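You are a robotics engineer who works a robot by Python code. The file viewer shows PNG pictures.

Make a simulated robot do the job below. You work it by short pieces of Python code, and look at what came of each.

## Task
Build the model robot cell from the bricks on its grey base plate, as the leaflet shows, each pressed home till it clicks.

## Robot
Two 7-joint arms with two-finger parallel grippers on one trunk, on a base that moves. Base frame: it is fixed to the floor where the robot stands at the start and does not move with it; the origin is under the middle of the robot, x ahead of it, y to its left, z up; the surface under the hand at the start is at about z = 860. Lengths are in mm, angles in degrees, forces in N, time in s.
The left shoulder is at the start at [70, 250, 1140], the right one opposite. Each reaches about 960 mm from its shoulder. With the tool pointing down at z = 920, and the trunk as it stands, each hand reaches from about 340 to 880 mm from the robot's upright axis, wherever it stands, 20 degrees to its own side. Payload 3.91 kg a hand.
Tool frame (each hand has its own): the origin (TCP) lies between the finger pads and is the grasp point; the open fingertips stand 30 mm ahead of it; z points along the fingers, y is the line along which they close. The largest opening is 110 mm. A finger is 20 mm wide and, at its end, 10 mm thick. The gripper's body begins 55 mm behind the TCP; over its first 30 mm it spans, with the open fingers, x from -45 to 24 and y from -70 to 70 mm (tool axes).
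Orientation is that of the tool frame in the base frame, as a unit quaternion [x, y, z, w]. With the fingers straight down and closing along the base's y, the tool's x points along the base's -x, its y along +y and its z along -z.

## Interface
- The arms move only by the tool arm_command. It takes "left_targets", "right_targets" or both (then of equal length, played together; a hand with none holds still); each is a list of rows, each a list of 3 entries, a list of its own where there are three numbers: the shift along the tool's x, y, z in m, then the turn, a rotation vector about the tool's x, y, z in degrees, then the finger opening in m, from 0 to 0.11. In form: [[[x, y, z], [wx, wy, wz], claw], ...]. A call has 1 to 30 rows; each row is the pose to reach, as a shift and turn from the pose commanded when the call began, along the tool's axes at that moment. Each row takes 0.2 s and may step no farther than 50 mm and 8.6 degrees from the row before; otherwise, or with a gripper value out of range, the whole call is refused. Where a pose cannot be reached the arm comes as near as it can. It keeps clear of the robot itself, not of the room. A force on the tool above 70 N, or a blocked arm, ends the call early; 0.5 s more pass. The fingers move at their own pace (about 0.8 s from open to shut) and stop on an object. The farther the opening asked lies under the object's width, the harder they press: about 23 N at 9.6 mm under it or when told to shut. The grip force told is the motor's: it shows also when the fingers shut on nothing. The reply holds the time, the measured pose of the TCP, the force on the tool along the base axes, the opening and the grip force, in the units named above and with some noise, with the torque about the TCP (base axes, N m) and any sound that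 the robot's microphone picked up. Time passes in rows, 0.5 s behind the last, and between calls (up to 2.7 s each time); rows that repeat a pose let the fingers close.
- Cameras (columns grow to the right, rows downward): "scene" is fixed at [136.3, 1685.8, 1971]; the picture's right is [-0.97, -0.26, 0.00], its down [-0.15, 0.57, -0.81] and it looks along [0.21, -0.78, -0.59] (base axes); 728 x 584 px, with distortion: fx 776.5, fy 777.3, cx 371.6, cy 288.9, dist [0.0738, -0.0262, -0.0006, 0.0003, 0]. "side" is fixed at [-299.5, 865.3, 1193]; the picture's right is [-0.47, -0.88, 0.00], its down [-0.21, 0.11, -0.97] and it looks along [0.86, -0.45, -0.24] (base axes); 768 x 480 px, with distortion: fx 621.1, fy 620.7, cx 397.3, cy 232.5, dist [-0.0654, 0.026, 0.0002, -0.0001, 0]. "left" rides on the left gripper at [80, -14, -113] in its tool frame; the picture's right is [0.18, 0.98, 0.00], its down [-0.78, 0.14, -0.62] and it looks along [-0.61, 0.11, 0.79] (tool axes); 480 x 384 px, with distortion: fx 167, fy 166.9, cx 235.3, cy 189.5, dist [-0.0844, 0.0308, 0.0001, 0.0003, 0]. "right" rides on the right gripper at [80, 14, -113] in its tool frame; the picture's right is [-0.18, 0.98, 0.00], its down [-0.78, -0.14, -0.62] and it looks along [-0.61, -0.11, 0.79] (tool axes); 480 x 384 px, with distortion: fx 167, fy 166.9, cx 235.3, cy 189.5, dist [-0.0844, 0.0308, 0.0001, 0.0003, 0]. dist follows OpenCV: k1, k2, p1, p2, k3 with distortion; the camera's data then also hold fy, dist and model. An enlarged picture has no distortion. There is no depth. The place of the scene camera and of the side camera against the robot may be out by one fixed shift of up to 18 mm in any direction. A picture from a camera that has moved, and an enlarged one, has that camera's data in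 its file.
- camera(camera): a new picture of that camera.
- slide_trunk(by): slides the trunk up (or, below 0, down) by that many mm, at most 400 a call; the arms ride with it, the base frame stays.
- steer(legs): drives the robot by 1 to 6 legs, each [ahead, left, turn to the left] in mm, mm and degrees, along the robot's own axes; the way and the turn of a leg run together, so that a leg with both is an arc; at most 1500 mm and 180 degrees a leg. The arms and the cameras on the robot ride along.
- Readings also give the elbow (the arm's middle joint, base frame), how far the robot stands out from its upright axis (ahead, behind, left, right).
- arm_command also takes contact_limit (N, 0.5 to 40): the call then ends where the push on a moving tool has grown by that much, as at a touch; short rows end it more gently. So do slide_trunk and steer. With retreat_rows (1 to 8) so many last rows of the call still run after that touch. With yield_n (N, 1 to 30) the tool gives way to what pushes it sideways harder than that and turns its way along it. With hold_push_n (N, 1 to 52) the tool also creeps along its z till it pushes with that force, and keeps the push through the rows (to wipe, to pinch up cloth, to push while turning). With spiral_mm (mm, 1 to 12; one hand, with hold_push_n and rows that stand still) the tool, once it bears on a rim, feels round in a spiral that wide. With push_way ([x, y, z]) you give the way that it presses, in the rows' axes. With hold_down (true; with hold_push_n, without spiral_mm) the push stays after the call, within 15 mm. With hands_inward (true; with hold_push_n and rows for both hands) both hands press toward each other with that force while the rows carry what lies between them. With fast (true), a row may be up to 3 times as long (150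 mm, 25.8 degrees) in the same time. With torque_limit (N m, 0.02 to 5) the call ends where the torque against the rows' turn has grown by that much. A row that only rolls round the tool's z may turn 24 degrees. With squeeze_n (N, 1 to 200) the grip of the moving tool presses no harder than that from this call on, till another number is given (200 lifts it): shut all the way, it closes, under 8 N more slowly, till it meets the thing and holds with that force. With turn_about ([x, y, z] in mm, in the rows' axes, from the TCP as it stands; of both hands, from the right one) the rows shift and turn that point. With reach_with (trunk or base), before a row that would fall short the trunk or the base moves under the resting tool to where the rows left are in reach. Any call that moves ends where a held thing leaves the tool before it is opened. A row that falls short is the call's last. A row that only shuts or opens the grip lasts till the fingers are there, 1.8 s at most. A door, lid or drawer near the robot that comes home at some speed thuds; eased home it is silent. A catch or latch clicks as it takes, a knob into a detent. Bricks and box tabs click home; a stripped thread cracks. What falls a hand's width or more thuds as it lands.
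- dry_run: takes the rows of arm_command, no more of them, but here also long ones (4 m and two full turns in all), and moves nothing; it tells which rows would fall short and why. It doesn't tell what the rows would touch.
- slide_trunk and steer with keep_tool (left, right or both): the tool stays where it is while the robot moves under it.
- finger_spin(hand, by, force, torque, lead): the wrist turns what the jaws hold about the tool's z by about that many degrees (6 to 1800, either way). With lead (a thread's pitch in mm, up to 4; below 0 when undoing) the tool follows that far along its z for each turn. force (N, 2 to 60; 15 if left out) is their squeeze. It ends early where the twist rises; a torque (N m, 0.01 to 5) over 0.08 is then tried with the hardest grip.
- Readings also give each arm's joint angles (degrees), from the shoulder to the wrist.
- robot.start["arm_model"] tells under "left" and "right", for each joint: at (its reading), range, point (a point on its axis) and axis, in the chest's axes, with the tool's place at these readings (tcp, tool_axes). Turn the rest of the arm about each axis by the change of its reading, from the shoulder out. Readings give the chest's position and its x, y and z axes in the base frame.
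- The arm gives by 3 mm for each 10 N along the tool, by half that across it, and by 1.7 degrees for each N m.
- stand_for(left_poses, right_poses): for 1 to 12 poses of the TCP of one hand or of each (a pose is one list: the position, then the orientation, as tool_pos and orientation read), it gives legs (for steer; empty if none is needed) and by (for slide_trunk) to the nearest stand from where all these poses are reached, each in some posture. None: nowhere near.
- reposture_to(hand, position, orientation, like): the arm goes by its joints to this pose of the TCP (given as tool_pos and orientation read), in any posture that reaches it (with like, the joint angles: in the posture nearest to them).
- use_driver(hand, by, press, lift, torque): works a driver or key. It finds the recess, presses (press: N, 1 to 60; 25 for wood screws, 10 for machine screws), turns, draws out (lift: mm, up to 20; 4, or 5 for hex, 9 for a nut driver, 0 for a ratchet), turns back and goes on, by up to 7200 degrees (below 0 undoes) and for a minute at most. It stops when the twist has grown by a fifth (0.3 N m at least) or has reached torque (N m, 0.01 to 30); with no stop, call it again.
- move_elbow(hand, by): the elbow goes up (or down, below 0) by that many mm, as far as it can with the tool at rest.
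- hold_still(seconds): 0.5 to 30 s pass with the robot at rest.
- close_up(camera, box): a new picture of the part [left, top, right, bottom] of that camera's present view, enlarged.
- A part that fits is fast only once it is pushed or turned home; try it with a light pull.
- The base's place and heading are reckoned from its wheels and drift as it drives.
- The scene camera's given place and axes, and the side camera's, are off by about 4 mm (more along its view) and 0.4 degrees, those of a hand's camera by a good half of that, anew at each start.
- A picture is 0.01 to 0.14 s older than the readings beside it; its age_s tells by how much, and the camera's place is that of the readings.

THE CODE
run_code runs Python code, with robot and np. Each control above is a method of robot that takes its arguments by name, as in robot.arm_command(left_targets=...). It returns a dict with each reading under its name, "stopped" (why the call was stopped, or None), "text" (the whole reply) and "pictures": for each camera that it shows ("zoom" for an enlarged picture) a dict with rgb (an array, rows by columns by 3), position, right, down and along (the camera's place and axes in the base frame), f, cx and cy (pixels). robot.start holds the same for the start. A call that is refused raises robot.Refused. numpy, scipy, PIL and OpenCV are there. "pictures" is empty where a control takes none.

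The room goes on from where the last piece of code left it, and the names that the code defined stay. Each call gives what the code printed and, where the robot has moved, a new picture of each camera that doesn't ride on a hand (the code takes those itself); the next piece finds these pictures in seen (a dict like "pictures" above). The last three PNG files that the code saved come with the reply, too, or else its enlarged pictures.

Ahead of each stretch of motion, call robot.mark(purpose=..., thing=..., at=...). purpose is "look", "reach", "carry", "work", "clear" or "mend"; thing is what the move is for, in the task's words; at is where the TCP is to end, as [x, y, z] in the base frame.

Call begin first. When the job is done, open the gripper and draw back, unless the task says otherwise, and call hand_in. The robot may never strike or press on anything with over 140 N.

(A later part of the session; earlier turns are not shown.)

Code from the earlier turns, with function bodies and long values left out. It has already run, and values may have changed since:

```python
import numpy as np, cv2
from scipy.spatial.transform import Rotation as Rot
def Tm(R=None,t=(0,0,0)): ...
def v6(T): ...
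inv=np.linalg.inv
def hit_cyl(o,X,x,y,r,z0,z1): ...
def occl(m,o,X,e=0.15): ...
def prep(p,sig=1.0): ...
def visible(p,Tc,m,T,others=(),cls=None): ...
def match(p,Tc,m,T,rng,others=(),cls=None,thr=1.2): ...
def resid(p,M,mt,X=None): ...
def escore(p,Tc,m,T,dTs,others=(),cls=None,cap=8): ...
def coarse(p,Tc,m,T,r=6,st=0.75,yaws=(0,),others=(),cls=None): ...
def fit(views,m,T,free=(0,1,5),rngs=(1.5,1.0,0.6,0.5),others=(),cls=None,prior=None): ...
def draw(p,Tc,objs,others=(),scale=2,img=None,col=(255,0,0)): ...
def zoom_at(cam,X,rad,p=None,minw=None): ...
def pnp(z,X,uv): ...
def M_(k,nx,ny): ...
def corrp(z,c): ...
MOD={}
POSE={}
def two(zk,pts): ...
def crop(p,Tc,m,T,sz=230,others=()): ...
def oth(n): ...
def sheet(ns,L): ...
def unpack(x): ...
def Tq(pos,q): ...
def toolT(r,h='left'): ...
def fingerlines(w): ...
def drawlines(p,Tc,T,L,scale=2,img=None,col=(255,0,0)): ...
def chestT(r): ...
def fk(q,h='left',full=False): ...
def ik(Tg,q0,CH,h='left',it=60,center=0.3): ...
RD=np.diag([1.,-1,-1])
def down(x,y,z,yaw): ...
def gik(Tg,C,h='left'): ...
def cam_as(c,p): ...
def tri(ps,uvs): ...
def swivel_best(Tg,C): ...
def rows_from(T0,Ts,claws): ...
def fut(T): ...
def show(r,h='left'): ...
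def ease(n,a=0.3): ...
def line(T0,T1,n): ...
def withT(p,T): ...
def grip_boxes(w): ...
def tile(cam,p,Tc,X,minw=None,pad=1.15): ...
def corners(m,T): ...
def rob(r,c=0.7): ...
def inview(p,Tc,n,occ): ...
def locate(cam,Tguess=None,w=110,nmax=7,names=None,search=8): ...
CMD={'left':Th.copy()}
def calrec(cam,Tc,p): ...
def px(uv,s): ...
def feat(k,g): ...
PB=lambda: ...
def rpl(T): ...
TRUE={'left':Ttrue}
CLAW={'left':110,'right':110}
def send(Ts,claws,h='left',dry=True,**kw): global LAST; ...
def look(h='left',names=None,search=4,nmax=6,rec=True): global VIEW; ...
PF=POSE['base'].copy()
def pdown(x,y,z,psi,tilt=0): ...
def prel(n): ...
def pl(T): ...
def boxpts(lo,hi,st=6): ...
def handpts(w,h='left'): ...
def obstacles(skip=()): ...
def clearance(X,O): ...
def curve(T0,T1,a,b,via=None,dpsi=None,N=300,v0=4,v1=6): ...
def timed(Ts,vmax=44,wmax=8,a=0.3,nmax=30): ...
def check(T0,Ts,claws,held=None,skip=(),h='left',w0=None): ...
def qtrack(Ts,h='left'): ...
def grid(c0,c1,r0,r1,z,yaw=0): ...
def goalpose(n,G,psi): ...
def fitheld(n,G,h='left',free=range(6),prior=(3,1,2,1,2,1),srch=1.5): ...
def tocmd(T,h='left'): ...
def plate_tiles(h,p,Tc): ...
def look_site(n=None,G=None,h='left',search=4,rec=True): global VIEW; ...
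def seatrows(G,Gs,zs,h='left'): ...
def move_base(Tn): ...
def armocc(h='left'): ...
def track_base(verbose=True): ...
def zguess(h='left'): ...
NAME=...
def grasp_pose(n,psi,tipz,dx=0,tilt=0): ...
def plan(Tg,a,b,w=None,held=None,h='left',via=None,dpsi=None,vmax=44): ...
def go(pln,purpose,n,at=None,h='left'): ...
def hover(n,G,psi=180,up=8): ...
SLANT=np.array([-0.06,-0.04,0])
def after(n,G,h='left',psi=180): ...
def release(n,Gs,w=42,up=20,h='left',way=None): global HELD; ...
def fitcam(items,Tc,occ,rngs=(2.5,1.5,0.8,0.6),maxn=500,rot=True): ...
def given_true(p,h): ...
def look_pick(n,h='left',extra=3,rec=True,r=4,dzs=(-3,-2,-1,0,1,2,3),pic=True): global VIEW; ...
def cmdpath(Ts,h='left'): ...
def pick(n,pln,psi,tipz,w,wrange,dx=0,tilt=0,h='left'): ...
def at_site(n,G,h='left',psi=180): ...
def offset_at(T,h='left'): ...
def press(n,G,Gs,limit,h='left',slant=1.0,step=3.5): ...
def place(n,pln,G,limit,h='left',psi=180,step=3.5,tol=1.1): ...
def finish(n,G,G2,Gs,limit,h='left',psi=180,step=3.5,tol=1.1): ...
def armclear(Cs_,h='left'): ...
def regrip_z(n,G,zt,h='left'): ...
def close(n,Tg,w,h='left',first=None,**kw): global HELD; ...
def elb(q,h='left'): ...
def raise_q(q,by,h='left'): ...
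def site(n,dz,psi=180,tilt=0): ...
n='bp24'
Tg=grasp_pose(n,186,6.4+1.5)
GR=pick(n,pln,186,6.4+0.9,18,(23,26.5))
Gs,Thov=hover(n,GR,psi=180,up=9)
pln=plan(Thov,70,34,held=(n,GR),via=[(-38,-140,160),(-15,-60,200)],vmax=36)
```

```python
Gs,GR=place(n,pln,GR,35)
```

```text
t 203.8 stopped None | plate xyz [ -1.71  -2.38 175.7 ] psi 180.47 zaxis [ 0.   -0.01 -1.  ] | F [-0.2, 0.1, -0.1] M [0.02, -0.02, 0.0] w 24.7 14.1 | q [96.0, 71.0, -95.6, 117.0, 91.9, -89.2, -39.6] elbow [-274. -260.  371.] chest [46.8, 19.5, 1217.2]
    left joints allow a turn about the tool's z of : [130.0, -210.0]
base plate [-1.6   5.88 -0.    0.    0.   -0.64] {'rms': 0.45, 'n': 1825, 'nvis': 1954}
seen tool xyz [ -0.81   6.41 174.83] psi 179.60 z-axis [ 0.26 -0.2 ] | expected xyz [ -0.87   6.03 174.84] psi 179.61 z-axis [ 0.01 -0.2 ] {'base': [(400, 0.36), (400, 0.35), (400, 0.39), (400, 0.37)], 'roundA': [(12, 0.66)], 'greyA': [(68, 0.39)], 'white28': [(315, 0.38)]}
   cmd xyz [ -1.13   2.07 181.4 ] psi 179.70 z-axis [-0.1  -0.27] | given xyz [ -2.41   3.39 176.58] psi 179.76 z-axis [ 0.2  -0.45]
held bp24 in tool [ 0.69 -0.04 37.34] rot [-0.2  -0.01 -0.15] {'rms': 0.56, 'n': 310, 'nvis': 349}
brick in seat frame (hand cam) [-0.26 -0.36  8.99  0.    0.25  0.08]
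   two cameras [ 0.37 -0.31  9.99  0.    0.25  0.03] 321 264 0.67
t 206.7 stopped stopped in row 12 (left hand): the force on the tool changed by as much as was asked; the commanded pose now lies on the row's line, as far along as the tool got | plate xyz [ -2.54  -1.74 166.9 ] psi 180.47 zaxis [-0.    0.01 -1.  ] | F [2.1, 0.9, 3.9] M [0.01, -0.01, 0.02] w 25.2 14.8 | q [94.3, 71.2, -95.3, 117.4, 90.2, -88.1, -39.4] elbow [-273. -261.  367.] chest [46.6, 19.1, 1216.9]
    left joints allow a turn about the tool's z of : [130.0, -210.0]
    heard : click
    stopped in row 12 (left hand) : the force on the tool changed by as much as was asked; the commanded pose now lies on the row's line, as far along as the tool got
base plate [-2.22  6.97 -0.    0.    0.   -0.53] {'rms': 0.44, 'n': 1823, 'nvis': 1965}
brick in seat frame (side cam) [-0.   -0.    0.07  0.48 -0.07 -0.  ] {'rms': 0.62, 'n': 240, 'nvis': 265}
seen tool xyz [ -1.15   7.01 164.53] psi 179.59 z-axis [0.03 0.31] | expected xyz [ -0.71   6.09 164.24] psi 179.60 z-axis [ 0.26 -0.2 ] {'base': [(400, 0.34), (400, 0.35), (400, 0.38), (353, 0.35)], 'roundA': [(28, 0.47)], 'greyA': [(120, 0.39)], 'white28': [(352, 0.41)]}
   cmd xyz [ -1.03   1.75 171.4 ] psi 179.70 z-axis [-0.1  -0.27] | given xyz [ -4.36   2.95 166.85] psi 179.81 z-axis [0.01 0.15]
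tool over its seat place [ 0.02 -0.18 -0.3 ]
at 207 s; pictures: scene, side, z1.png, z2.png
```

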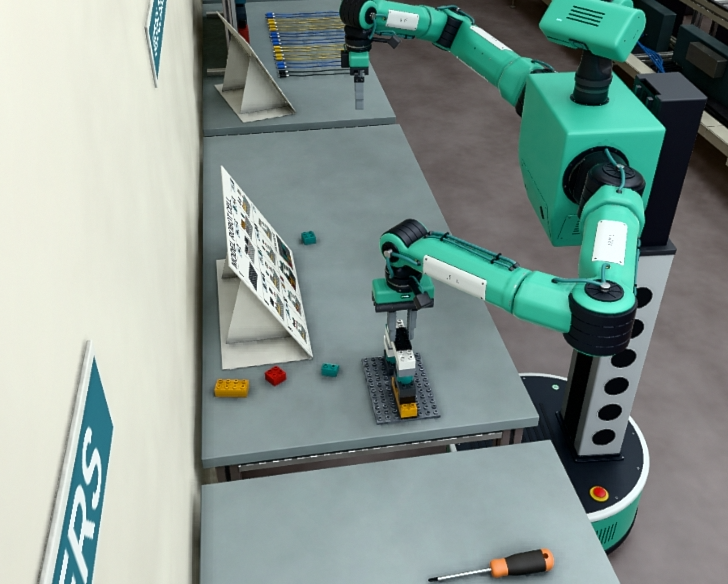

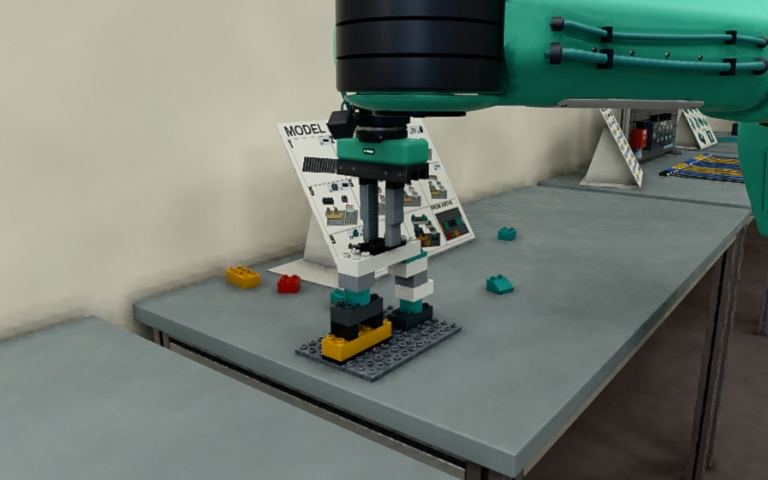

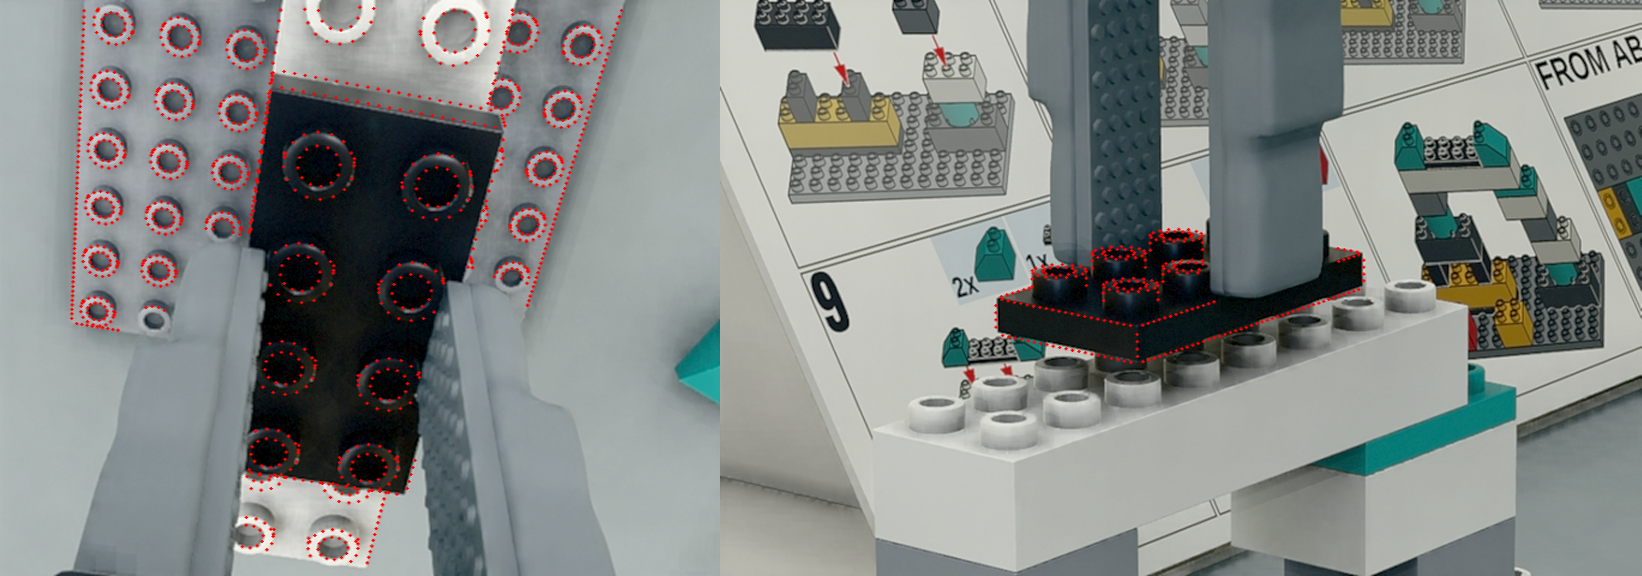

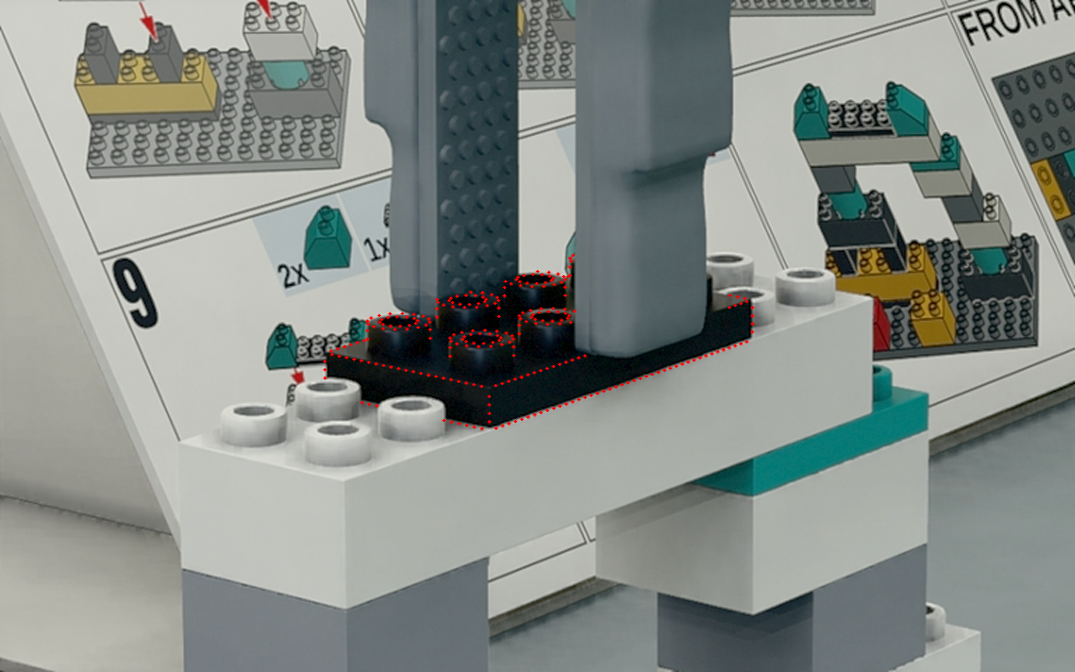

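```python
release(n,Gs,w=44,up=20)
n='slopeA';print(prel(n),MOD[n])
Tg=grasp_pose(n,159,7.5,dx=-2.5);pln=plan(Tg,14,90,w=44,via=[(15,55,205),(60,128,180)],vmax=36);armclear(pln[1])
```

```text
t 208.7 stopped None | plate xyz [ -0.36  -3.74 183.9 ] psi 180.37 zaxis [-0.   -0.01 -1.  ] | F [-0.3, -0.4, 0.1] M [-0.01, -0.01, 0.01] w 43.8 0.0 | q [95.6, 71.1, -93.9, 117.2, 92.3, -90.7, -39.5] elbow [-271. -258.  371.] chest [46.7, 19.4, 1217.2]
    left joints allow a turn about the tool's z of : [130.0, -210.0]
base plate [-2.38  6.77 -0.    0.    0.   -0.53] {'rms': 0.45, 'n': 1821, 'nvis': 1955}
seen tool xyz [ -0.98   5.66 183.14] psi 179.57 z-axis [-0.06 -0.38] | expected xyz [ -0.71   6.09 183.8 ] psi 179.59 z-axis [0.03 0.31] {'base': [(400, 0.36), (400, 0.36), (400, 0.36), (400, 0.37)], 'greyA': [(120, 0.48)], 'tealp': [(73, 0.39)], 'white28': [(400, 0.32)], 'bp24': [(400, 0.63)]}
   cmd xyz [ -1.03   1.75 190.37] psi 179.70 z-axis [-0.1  -0.27] | given xyz [ -4.03   1.57 185.84] psi 179.70 z-axis [-0.11 -0.45]
offset now [ 0.05  3.91 -7.23] at hover [ 0.32  4.34 -6.57]
bp24 let go, in seat frame [ 0.    0.    0.03  1.21 -0.25  0.  ] {'rms': 0.55, 'n': 327, 'nvis': 398}
(np.float64(72.73921571545364), np.float64(140.52992086180268), np.float64(-21.4176045728657)) {'k': 'slope', 'nx': 2, 'ny': 2}
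11 rows to xyz [ 70.41 141.44  37.5 ] psi 158.58 z-axis [0. 0.]
clear: 18 bp24, 26 bp24, 31 bp24, 30 bp24, 45 bp24, 63 white28, 67 leaflet, 44 slopeA, 15 slopeA, 6 slopeA, 6 slopeA
ik: worst err 0.0, least margin 23 at row 1, end q [ 83.  48. -98.  89.  85. -76. -65.]
every row is in reach
arm axis clears by 126 (bp24); last elbow [-177. -125.  323.]
at 209 s; pictures: scene, side, z2.png
```

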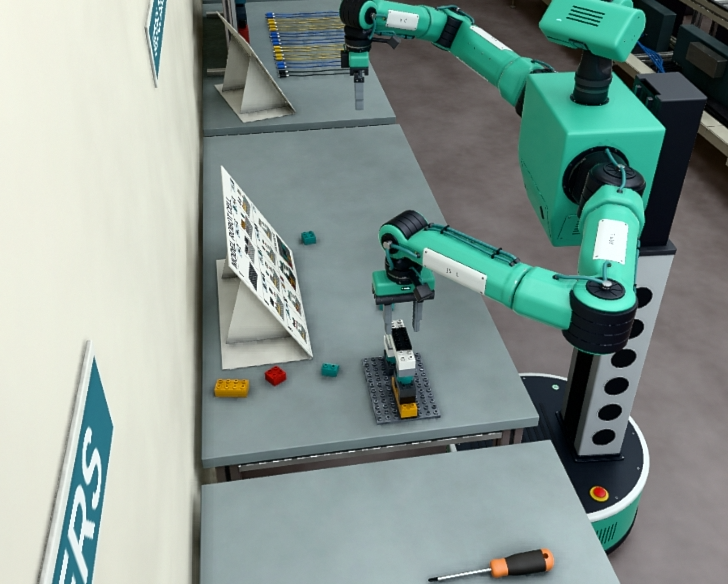

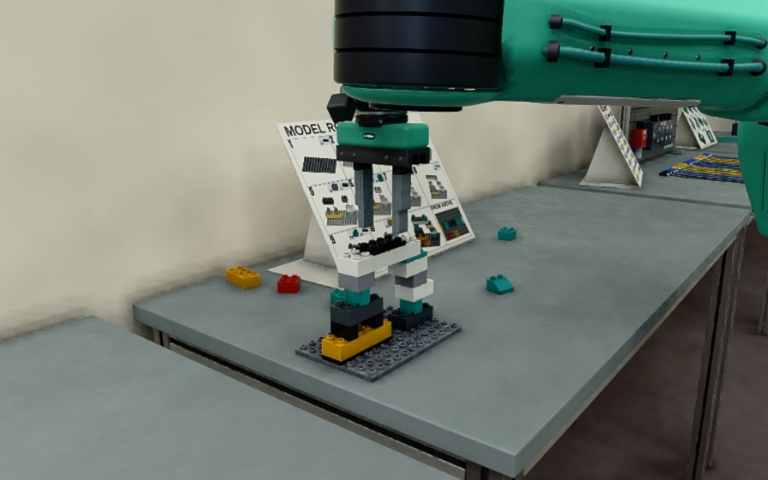

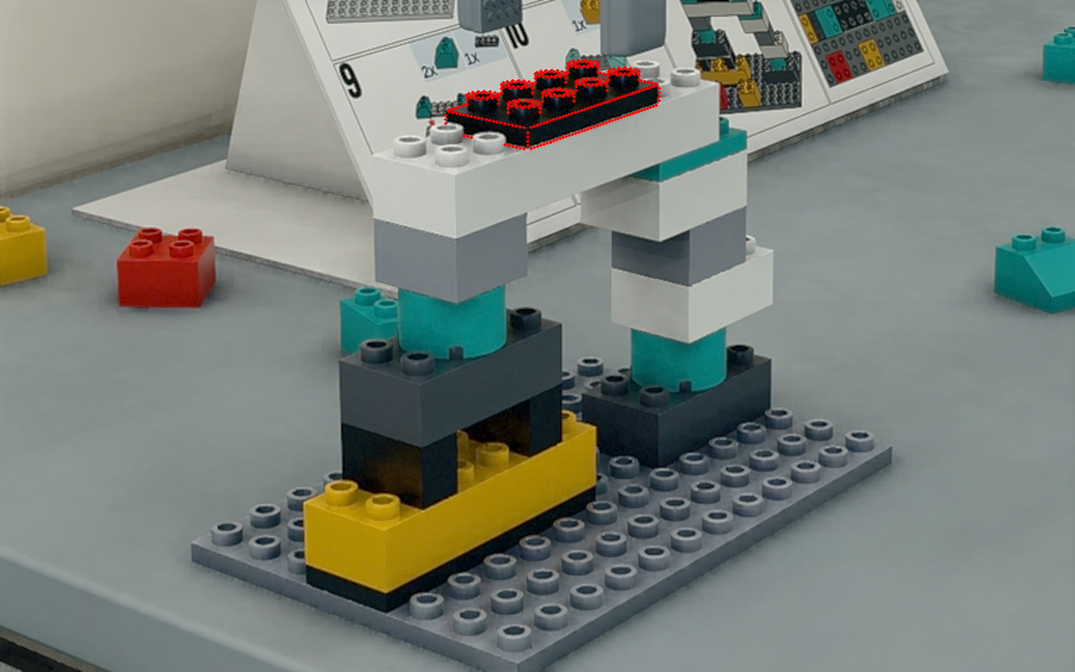

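```python
GR=pick(n,pln,159,7.5,20,(28,33),dx=-2.5)
Gs,Thov=hover(n,GR,psi=180,up=10.5);Thov=Tm(None,POSE['base'][:3,0]*1.0)@Thov
pln=plan(Thov,90,34,held=(n,GR),via=[(68,132,175),(52,55,215)],vmax=36);armclear(pln[1])
```

```text
t 211.3 stopped None | plate xyz [ 67.6  131.72  40.  ] psi 159.35 zaxis [ 0.  0. -1.] | F [-0.4, -1.0, 0.1] M [-0.01, 0.02, 0.02] w 43.8 0.0 | q [82.1, 48.6, -97.7, 89.5, 84.6, -76.2, -64.6] elbow [-179. -137.  319.] chest [47.2, 19.7, 1218.4]
    left joints allow a turn about the tool's z of : [100.0, -240.0]
seen tool xyz [ 69.42 140.27  37.09] psi 158.50 z-axis [0.18 0.05] | expected xyz [ 70.41 141.44  37.5 ] psi 158.58 z-axis [-0. -0.] {'slopeA': [(241, 0.6)], 'red': [(274, 0.51)]}
   cmd xyz [ 69.08 136.73  44.07] psi 158.67 z-axis [-0.12 -0.03] | given xyz [ 65.67 135.22  39.2 ] psi 158.69 z-axis [ 0.2  -0.06]
held slopeA in tool [-2.88  1.33 37.1 ] rot [ -0.12   0.15 179.88] {'rms': 0.59, 'n': 238, 'nvis': 242}
left to go [ 1.44 -0.39  0.41]
t 212.7 stopped None | plate xyz [ 68.76 131.85  38.5 ] psi 159.35 zaxis [-0. -0. -1.] | F [-1.3, 1.2, 0.6] M [0.02, 0.02, -0.03] w 30.6 22.7 | q [82.1, 48.2, -97.6, 89.1, 84.7, -76.4, -64.6] elbow [-177. -133.  318.] chest [47.2, 19.7, 1218.4]
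    left_mean force : [-0.18, 0.21, -0.22]
    right_mean force : [0.11, -0.2, 0.24]
    left joints allow a turn about the tool's z of : [100.0, -240.0]
seen tool xyz [ 70.99 141.29  37.48] psi 158.50 z-axis [ 0.07 -0.11] | expected xyz [ 70.38 141.41  37.5 ] psi 158.50 z-axis [0.18 0.05] {'slopeA': [(181, 0.71)], 'red': [(277, 0.48)]}
   cmd xyz [ 70.05 137.87  44.48] psi 158.67 z-axis [-0.12 -0.03] | given xyz [ 67.76 136.8   38.18] psi 158.69 z-axis [ 0.08 -0.23]
held slopeA in tool [-2.07  0.16 37.48] rot [   0.08    0.1  -179.29] {'rms': 0.7, 'n': 176, 'nvis': 180}
grip [-2.07  0.16 37.49]
11 rows to xyz [ 44.47   6.25 176.49] psi 178.76 z-axis [ 0.1  -0.08]
clear: 4 table, 20 table, 46 white28, 59 white28, 78 white28, 59 white28, 45 bp24, 35 bp24, 29 bp24, 8 bp24, 1 bp24
ik: worst err 0.0, least margin 22 at row 7, end q [ 96.  65. -95. 118.  92. -89. -34.]
every row is in reach
arm axis clears by 133 (bp24); last elbow [-256. -214.  375.]
at 213 s; pictures: scene, side, z1.png
```

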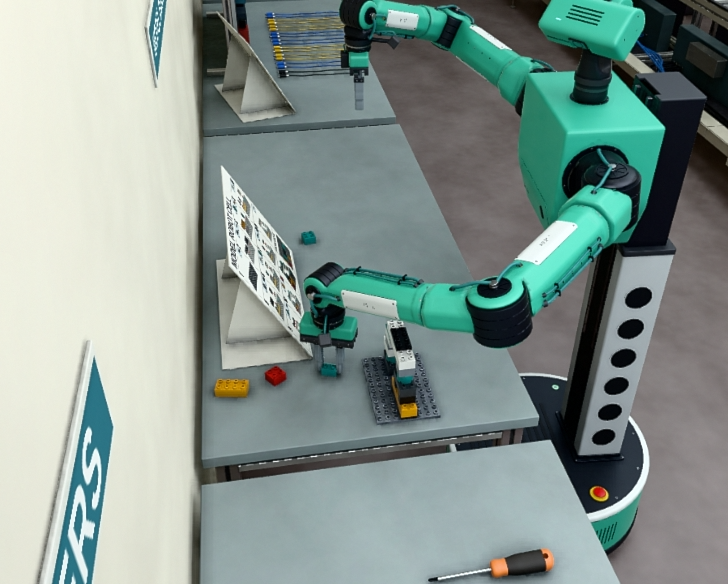

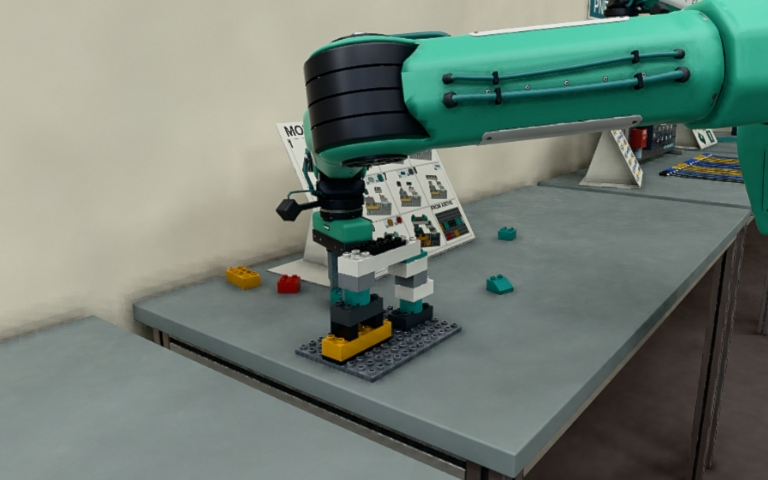

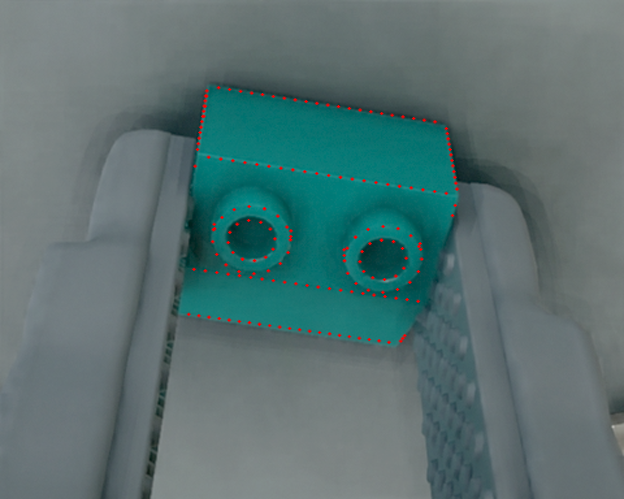

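```python
def squareG(G,yaw=-0.15):
    e=Rot.from_matrix(RD@G[:3,:3]).as_euler('xyz',degrees=True);k=round(e[2]/90)*90
    return Tm(RD.T@Rot.from_euler('xyz',[e[0],e[1],k+yaw],degrees=True).as_matrix(),G[:3,3])
GR=squareG(GR)
Gs,Thov=hover(n,GR,psi=180,up=11);Thov=Tm(None,POSE['base'][:3,0]*1.0)@Thov
pln=plan(Thov,90,34,held=(n,GR),via=[(68,132,175),(52,55,215)],vmax=36)
go(pln,'carry',n,Gs@inv(GR));Gs,G2=at_site(n,GR)
```

```text
11 rows to xyz [ 44.48   6.22 176.99] psi 179.62 z-axis [ 0.1  -0.08]
clear: 4 table, 20 table, 46 white28, 59 white28, 78 white28, 59 white28, 45 bp24, 35 bp24, 29 bp24, 9 bp24, 1 bp24
ik: worst err 0.0, least margin 22 at row 7, end q [ 96.  65. -95. 118.  93. -89. -33.]
every row is in reach
t 215.4 stopped None | plate xyz [ 44.85  -3.34 179.8 ] psi 180.11 zaxis [ 0.   -0.01 -1.  ] | F [-0.2, 0.4, 0.2] M [0.0, -0.02, -0.03] w 30.6 23.3 | q [95.8, 65.7, -94.1, 118.4, 92.9, -89.9, -33.1] elbow [-253. -230.  369.] chest [47.5, 19.2, 1212.9]
    left joints allow a turn about the tool's z of : [140.0, -200.0]
base plate [-2.37  6.79 -0.    0.    0.   -0.53] {'rms': 0.45, 'n': 1829, 'nvis': 1953}
seen tool xyz [ 44.9    5.06 178.11] psi 179.42 z-axis [ 0.27 -0.39] | expected xyz [ 44.48   6.22 176.99] psi 179.62 z-axis [ 0.1  -0.08] {'base': [(400, 0.39), (400, 0.4), (400, 0.35), (400, 0.36)], 'greyA': [(66, 0.27)], 'tealp': [(25, 0.52)], 'white28': [(328, 0.31)], 'bp24': [(390, 0.59)]}
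   cmd xyz [ 44.14   2.82 183.97] psi 179.70 z-axis [ 0.   -0.16] | given xyz [ 41.99   1.29 179.49] psi 179.55 z-axis [ 0.34 -0.43]
held slopeA in tool [-2.36  0.09 37.49] rot [  0.08   0.1  179.78] {'rms': 0.6, 'n': 175, 'nvis': 182}
brick in seat frame (hand cam) [ 1.82 -1.46 12.12 -0.3  -0.17 -0.27]
   two cameras [ 1.09 -1.53 13.4  -0.3  -0.17 -0.18] 181 139 0.64
at 215 s; pictures: scene, side, z1.png
```

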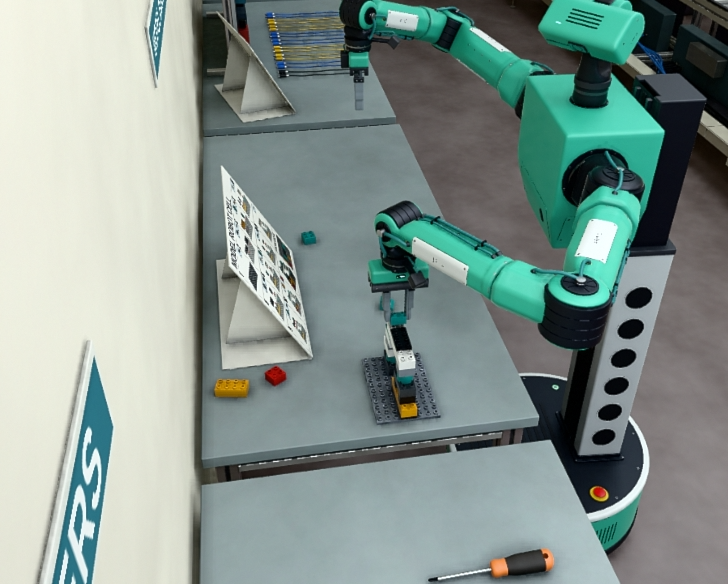

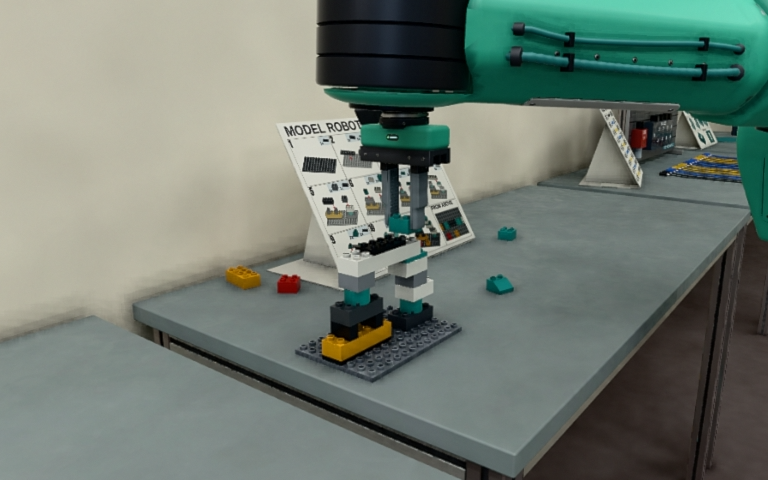

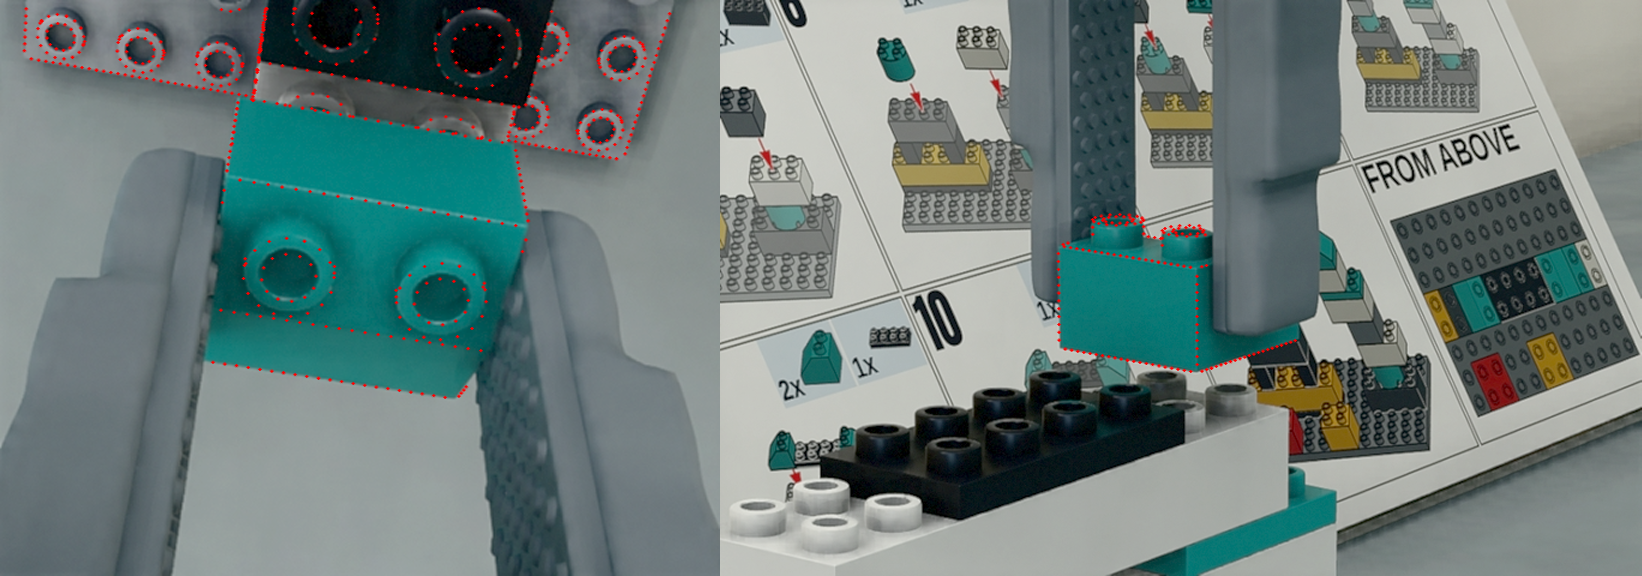

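```python
def press_b(n,G,Gs,limit,bias,h='left',slant=1.0,step=3.5):
    """press beside a neighbour: keep 'bias' (base axes) off it until the brick's edge is past the neighbour's top"""
    z0=(TRUE[h]@G)[2,3]-Gs[2,3];depth=3-(limit*0.47+10)
    zs=([(z0+5.6)/2] if z0>8.5 else [])+[5.6,4.8,4.0,2.8,0.6]+list(np.arange(0.6-step,depth-step,-step))
    Ts=seatrows(G,Gs,zs,h);Ts=[Tm(None,PF[:3,:3]@SLANT*slant*max(0,3-z)+bias*np.clip((z-3.6)/2.0,0.1,1))@T for T,z in zip(Ts,zs)]
    C0=Ts[zs.index(2.8)].copy();d=TRUE[h][:3,3]-CMD[h][:3,3]
    robot.mark(purpose='work',thing=NAME[n],at=(Gs@inv(G))[:3,3].round().tolist())
    r=send(Ts,[CLAW[h]]*len(Ts),h,dry=False,contact_limit=limit)
    if r['stopped']:
        CMD[h]=Tm(None,(0,0,-2.8))@C0;TRUE[h]=Tm(TRUE[h][:3,:3],CMD[h][:3,3]+d)
    return r
print(SLANT)
G2=squareG(G2);G2[0,3]-=0.25;GR=G2
bias=POSE['base'][:3,0]*0.8
Ts=[Tm(None,bias)@T for T in seatrows(GR,Gs,[10.3,7.6])];send(Ts,[CLAW['left']]*2,dry=False)
look_site(n,GR,search=2);e=v6(inv(Gs)@TRUE['left']@GR);print('after trimming',e.round(2))
assert abs(e[1])<1.0 and -0.2<e[0]<1.8 and e[2]>5
r=press_b(n,GR,Gs,21,bias);Gs=after(n,GR)
```

```text
[-0.06 -0.04  0.  ]
t 216.1 stopped None | plate xyz [ 44.53  -0.91 173.9 ] psi 180.21 zaxis [ 0.   -0.01 -1.  ] | F [-0.4, -1.1, -0.3] M [0.01, 0.0, -0.02] w 30.6 23.2 | q [95.1, 65.6, -94.3, 117.9, 92.3, -89.3, -33.4] elbow [-254. -227.  369.] chest [47.7, 19.3, 1212.9]
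    left joints allow a turn about the tool's z of : [140.0, -200.0]
seen tool xyz [ 44.28   8.14 171.93] psi 179.45 z-axis [ 0.27 -0.39] | expected xyz [ 44.38   6.58 172.31] psi 179.62 z-axis [ 0.27 -0.38] {'base': [(400, 0.38), (400, 0.39), (400, 0.38), (400, 0.36)], 'white28': [(239, 0.3)], 'bp24': [(382, 0.58)]}
   cmd xyz [ 43.61   4.35 178.18] psi 179.90 z-axis [ 0.   -0.16] | given xyz [ 41.47   4.31 173.43] psi 179.64 z-axis [ 0.31 -0.52]
after trimming [ 0.68  1.54  7.22 -0.31 -0.17 -0.16]
Traceback (most recent call last):
  File "code98", line 17, in <module>
    assert abs(e[1])<1.0 and -0.2<e[0]<1.8 and e[2]>5
           ^^^^^^^^^^^^^^^^^^^^^^^^^^^^^^^^^^^^^^^^^^
AssertionError
at 216 s; pictures: scene, side, 1031_zoom.png, 1032_zoom.png, 1033_zoom.png
```

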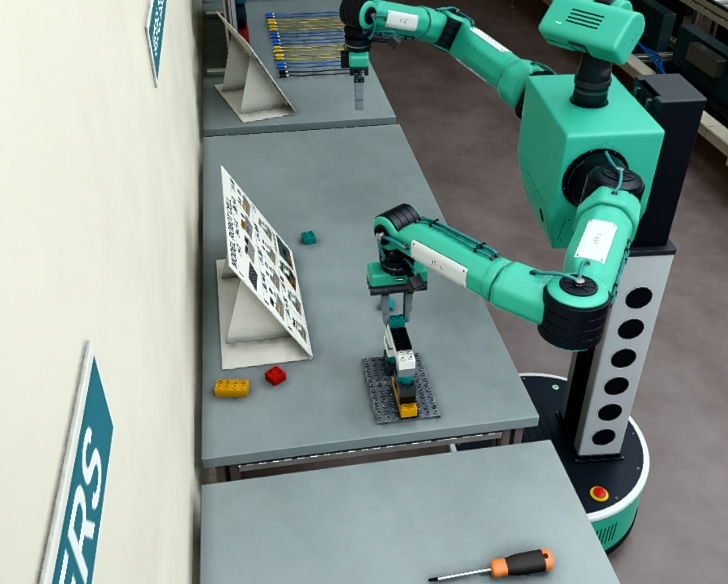

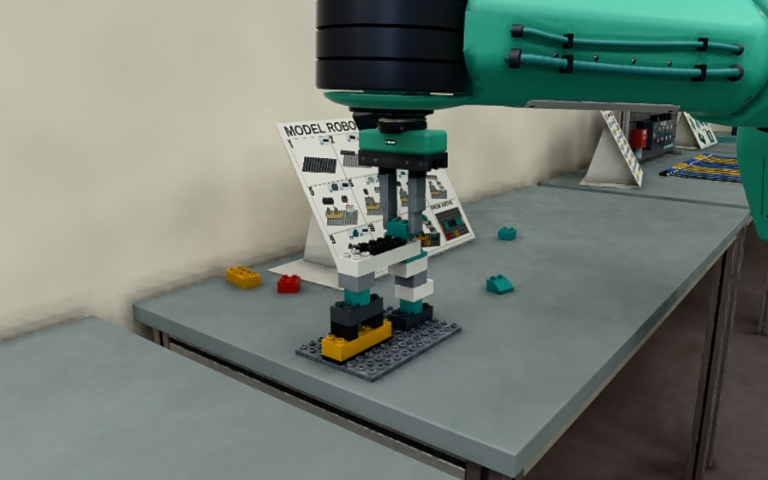

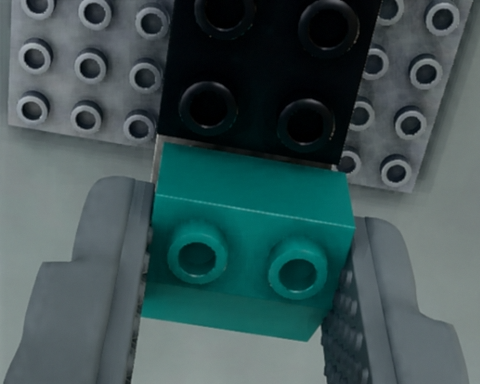

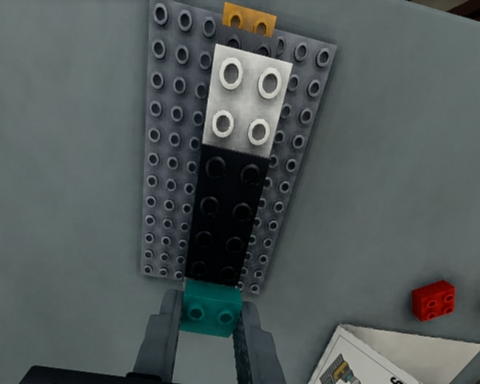

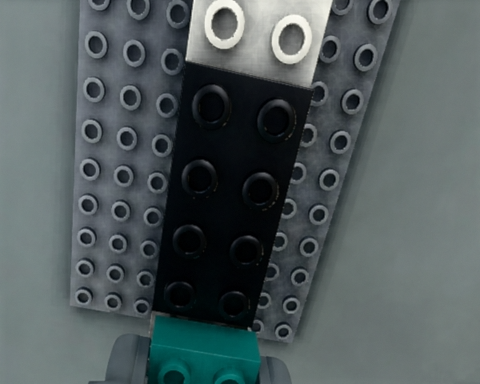

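```python
r=press_b(n,GR,Gs,21,bias);Gs=after(n,GR)
```

```text
t 218.5 stopped stopped in row 9 (left hand): the force on the tool changed by as much as was asked; the commanded pose now lies on the row's line, as far along as the tool got | plate xyz [ 42.81  -1.78 166.5 ] psi 180.53 zaxis [ 0. -0. -1.] | F [1.1, 0.1, 2.1] M [-0.03, 0.01, 0.0] w 30.6 23.2 | q [94.0, 65.9, -94.1, 118.3, 91.1, -88.6, -32.9] elbow [-255. -227.  365.] chest [47.6, 19.0, 1212.7]
    left joints allow a turn about the tool's z of : [140.0, -200.0]
    heard : click
    stopped in row 9 (left hand) : the force on the tool changed by as much as was asked; the commanded pose now lies on the row's line, as far along as the tool got
base plate [-3.42  7.33 -0.    0.    0.   -0.43] {'rms': 0.45, 'n': 1811, 'nvis': 1959}
brick in seat frame (side cam) [ 0.   -0.    0.1  -0.05 -0.3  -0.  ] {'rms': 0.59, 'n': 115, 'nvis': 121}
seen tool xyz [ 43.13   7.01 164.88] psi 179.85 z-axis [0.23 0.12] | expected xyz [ 43.65   6.59 164.11] psi 179.62 z-axis [ 0.27 -0.39] {'base': [(400, 0.39), (400, 0.39), (400, 0.36), (400, 0.35)], 'greyA': [(66, 0.29)], 'tealp': [(26, 0.47)], 'white28': [(319, 0.32)], 'bp24': [(373, 0.56)]}
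   cmd xyz [ 42.99   2.8  170.96] psi 180.06 z-axis [ 0.   -0.16] | given xyz [ 40.68   3.99 166.48] psi 180.03 z-axis [ 0.28 -0.05]
tool over its seat place [ 0.49 -0.01  0.17]
at 218 s; pictures: scene, side, z2.png
```

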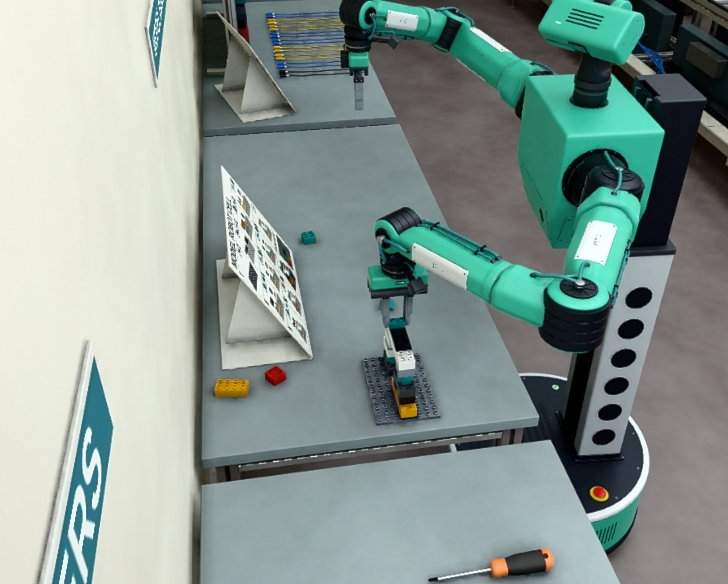

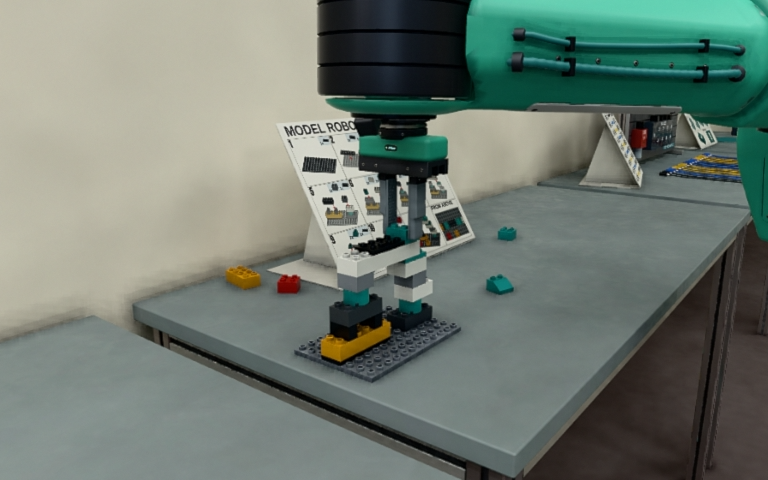

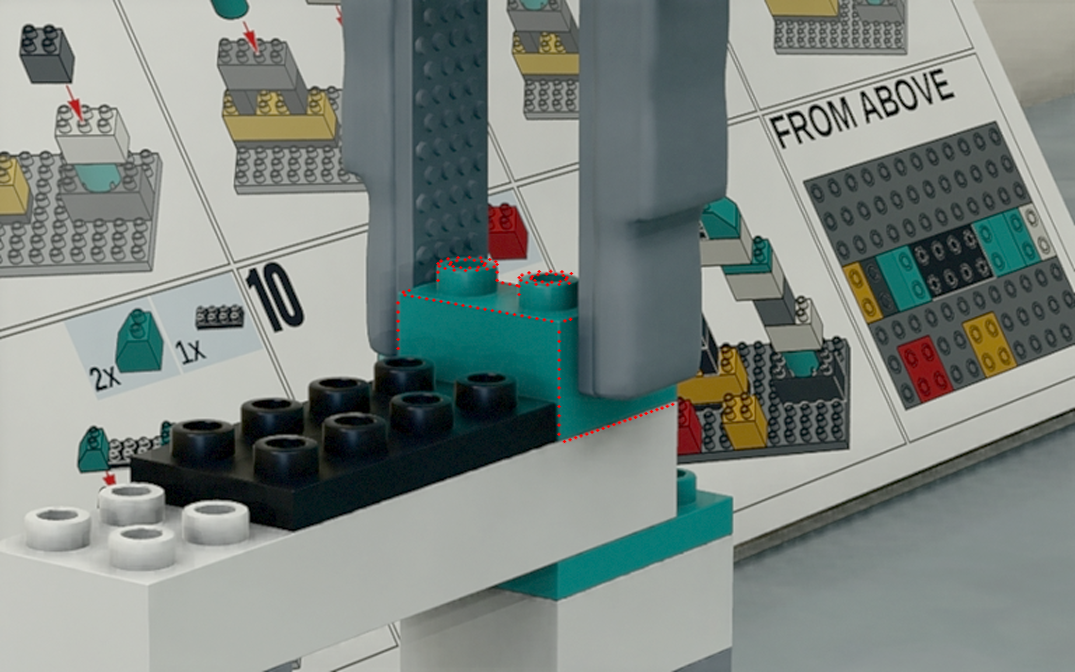

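```python
release(n,Gs,w=44,up=26)
n='slopeB';print(prel(n),MOD[n])
Tg=grasp_pose(n,254,7.5,dx=-2.5);pln=plan(Tg,16,100,w=44,via=[(115,0,215),(245,-17,185)],vmax=40);armclear(pln[1])
```

```text
t 220.0 stopped None | plate xyz [ 43.89  -3.28 191.1 ] psi 180.42 zaxis [ 0. -0. -1.] | F [0.6, 0.9, 0.0] M [-0.01, -0.02, -0.04] w 43.4 0.0 | q [95.9, 66.0, -92.3, 118.3, 93.4, -91.3, -32.9] elbow [-257. -226.  370.] chest [47.6, 19.2, 1212.9]
    left joints allow a turn about the tool's z of : [140.0, -200.0]
base plate [-3.38  7.19 -0.    0.    0.   -0.44] {'rms': 0.45, 'n': 1820, 'nvis': 1955}
seen tool xyz [ 42.81   5.63 189.63] psi 179.83 z-axis [0.22 0.19] | expected xyz [ 43.65   6.59 190.94] psi 179.85 z-axis [0.23 0.12] {'base': [(400, 0.37), (400, 0.4), (400, 0.36), (400, 0.38)], 'tealp': [(95, 0.69)], 'white28': [(363, 0.49)], 'bp24': [(380, 0.6)], 'slopeA': [(217, 0.64)]}
   cmd xyz [ 42.99   2.8  197.18] psi 180.06 z-axis [ 0.   -0.16] | given xyz [ 39.89   2.59 192.6 ] psi 180.02 z-axis [ 0.31 -0.17]
offset now [-0.18  2.83 -7.55] at hover [ 0.66  3.79 -6.25]
slopeA let go, in seat frame [ 0.   -0.    0.24 -0.42 -0.37 -0.  ] {'rms': 0.49, 'n': 134, 'nvis': 165}
(np.float64(274.25391809111795), np.float64(-20.33231543971374), np.float64(-106.3822224151327)) {'k': 'slope', 'nx': 2, 'ny': 2}
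16 rows to xyz [274.96 -17.93  37.5 ] psi 253.62 z-axis [0. 0.]
clear: 12 slopeA, 19 slopeA, 25 slopeA, 28 slopeA, 37 slopeA, 51 slopeA, 69 slopeA, 88 slopeA, 104 tealp, 121 tealp, 105 slopeB, 70 slopeB, 37 slopeB, 11 slopeB, 6 slopeB, 6 slopeB
ik: worst err 0.0, least margin 22 at row 1, end q [  86.   32. -104.  112.   81.  -76.   70.]
every row is in reach
arm axis clears by 133 (slopeA); last elbow [-85. -65. 318.]
at 220 s; pictures: scene, side, z2.png
```

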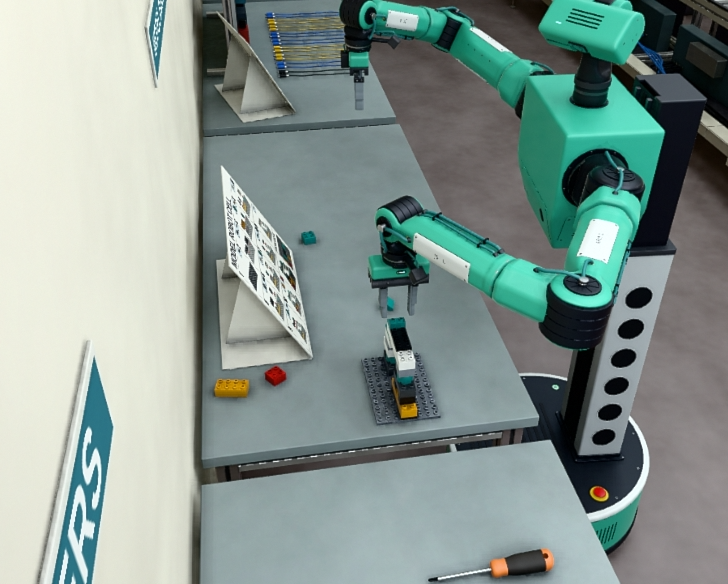

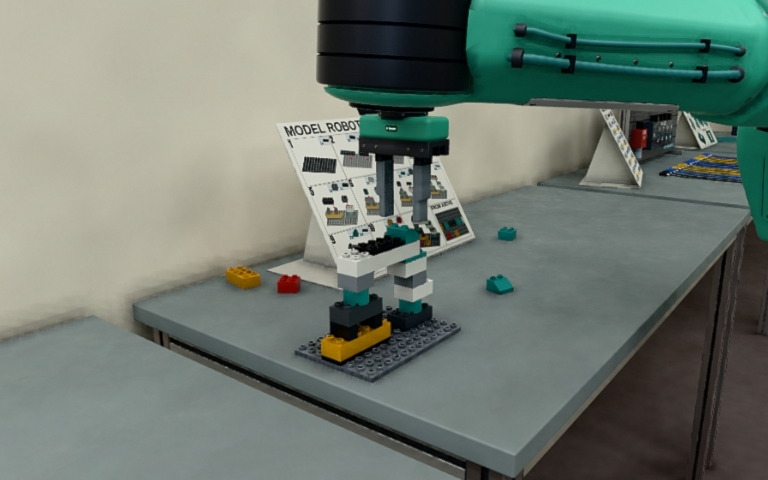

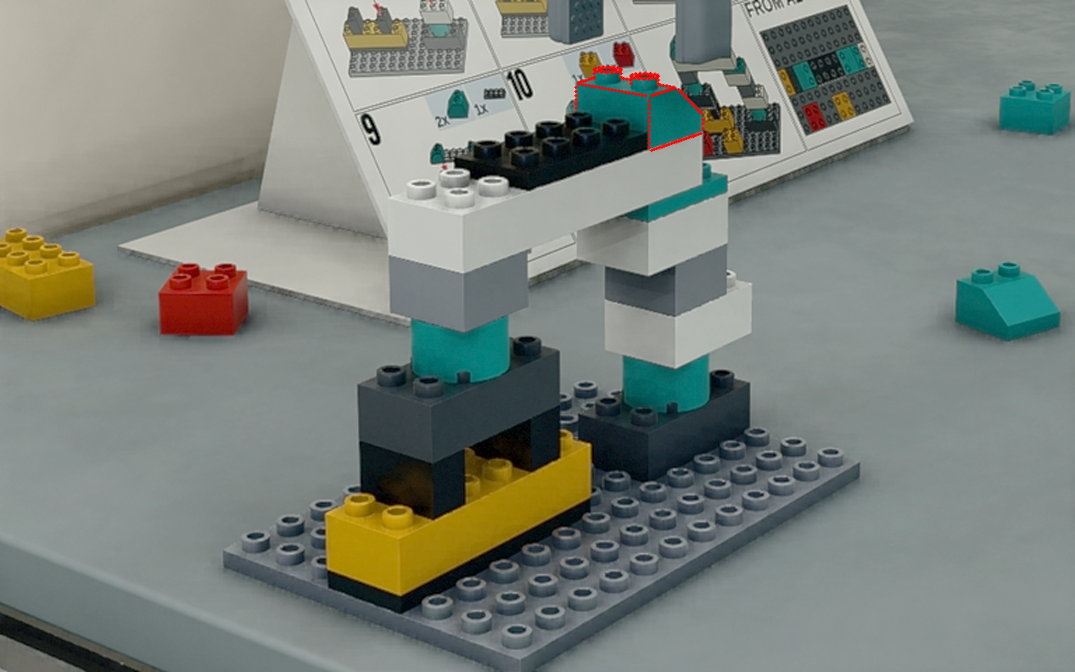

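```python
GR=pick(n,pln,254,7.5,20,(28,33),dx=-2.5);GR=squareG(GR)
bias=-POSE['base'][:3,0]*0.8
Gs,Thov=hover(n,GR,psi=180,up=10);Thov=Tm(None,bias*1.4)@Thov
pln=plan(Thov,110,52,held=(n,GR),via=[(225,-15,215),(30,4,228)],vmax=42);armclear(pln[1])
```

```text
t 223.6 stopped None | plate xyz [276.44 -23.97  39.1 ] psi 253.97 zaxis [ 0. -0. -1.] | F [-0.2, 0.4, 0.4] M [0.02, -0.03, -0.01] w 43.4 0.1 | q [84.6, 32.4, -102.5, 112.4, 79.6, -77.4, 69.8] elbow [-85. -74. 314.] chest [48.0, 18.5, 1208.9]
    left joints allow a turn about the tool's z of : [240.0, -100.0]
seen tool xyz [275.98 -18.87  39.36] psi 253.29 z-axis [0.16 0.04] | expected xyz [274.96 -17.93  37.5 ] psi 253.62 z-axis [ 0. -0.] {'slopeB': [(230, 0.55)]}
   cmd xyz [273.49 -20.32  43.75] psi 253.70 z-axis [ 0.04 -0.12] | given xyz [272.15 -19.8   40.24] psi 253.48 z-axis [0.28 0.07]
held slopeB in tool [ 1.97  1.34 39.35] rot [-0.14 -0.09  0.04] {'rms': 0.51, 'n': 231, 'nvis': 233}
left to go [ 0.4   1.32 -1.86]
t 225.8 stopped None | plate xyz [273.71 -23.93  36.9 ] psi 253.97 zaxis [ 0. -0. -1.] | F [-0.6, -0.4, 0.2] M [0.01, -0.03, -0.03] w 30.6 22.7 | q [84.4, 32.5, -102.6, 112.2, 79.5, -77.3, 69.5] elbow [-83. -73. 311.] chest [47.9, 18.6, 1209.0]
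    left_mean force : [0.01, -0.22, 0.1]
    right_mean force : [-0.04, 0.0, -0.15]
    left joints allow a turn about the tool's z of : [240.0, -100.0]
seen tool xyz [275.09 -17.31  36.92] psi 253.34 z-axis [ 0.08 -0.07] | expected xyz [274.96 -17.95  37.5 ] psi 253.29 z-axis [0.16 0.04] {'slopeB': [(171, 0.57)]}
   cmd xyz [272.47 -19.4   41.89] psi 253.70 z-axis [ 0.04 -0.12] | given xyz [272.13 -19.11  38.37] psi 253.53 z-axis [ 0.2  -0.04]
held slopeB in tool [ 3.1   0.   36.92] rot [-0.1   0.04  0.1 ] {'rms': 0.55, 'n': 173, 'nvis': 174}
grip [ 2.93  0.03 37.21]
17 rows to xyz [-49.55   7.58 175.7 ] psi 179.71 z-axis [-0.04 -0.1 ]
clear: 3 table, 16 table, 39 table, 71 table, 107 table, 136 slopeA, 113 tealp, 83 slopeA, 54 slopeA, 36 slopeA, 35 slopeA, 36 slopeA, 37 slopeA, 46 bp24, 24 bp24, 6 bp24, 2 bp24
ik: worst err 0.0, least margin 19 at row 13, end q [ 98.  76. -97. 114.  92. -90. -47.]
every row is in reach
arm axis clears by 136 (slopeA); last elbow [-288. -279.  362.]
at 226 s; pictures: scene, side, z1.png
```

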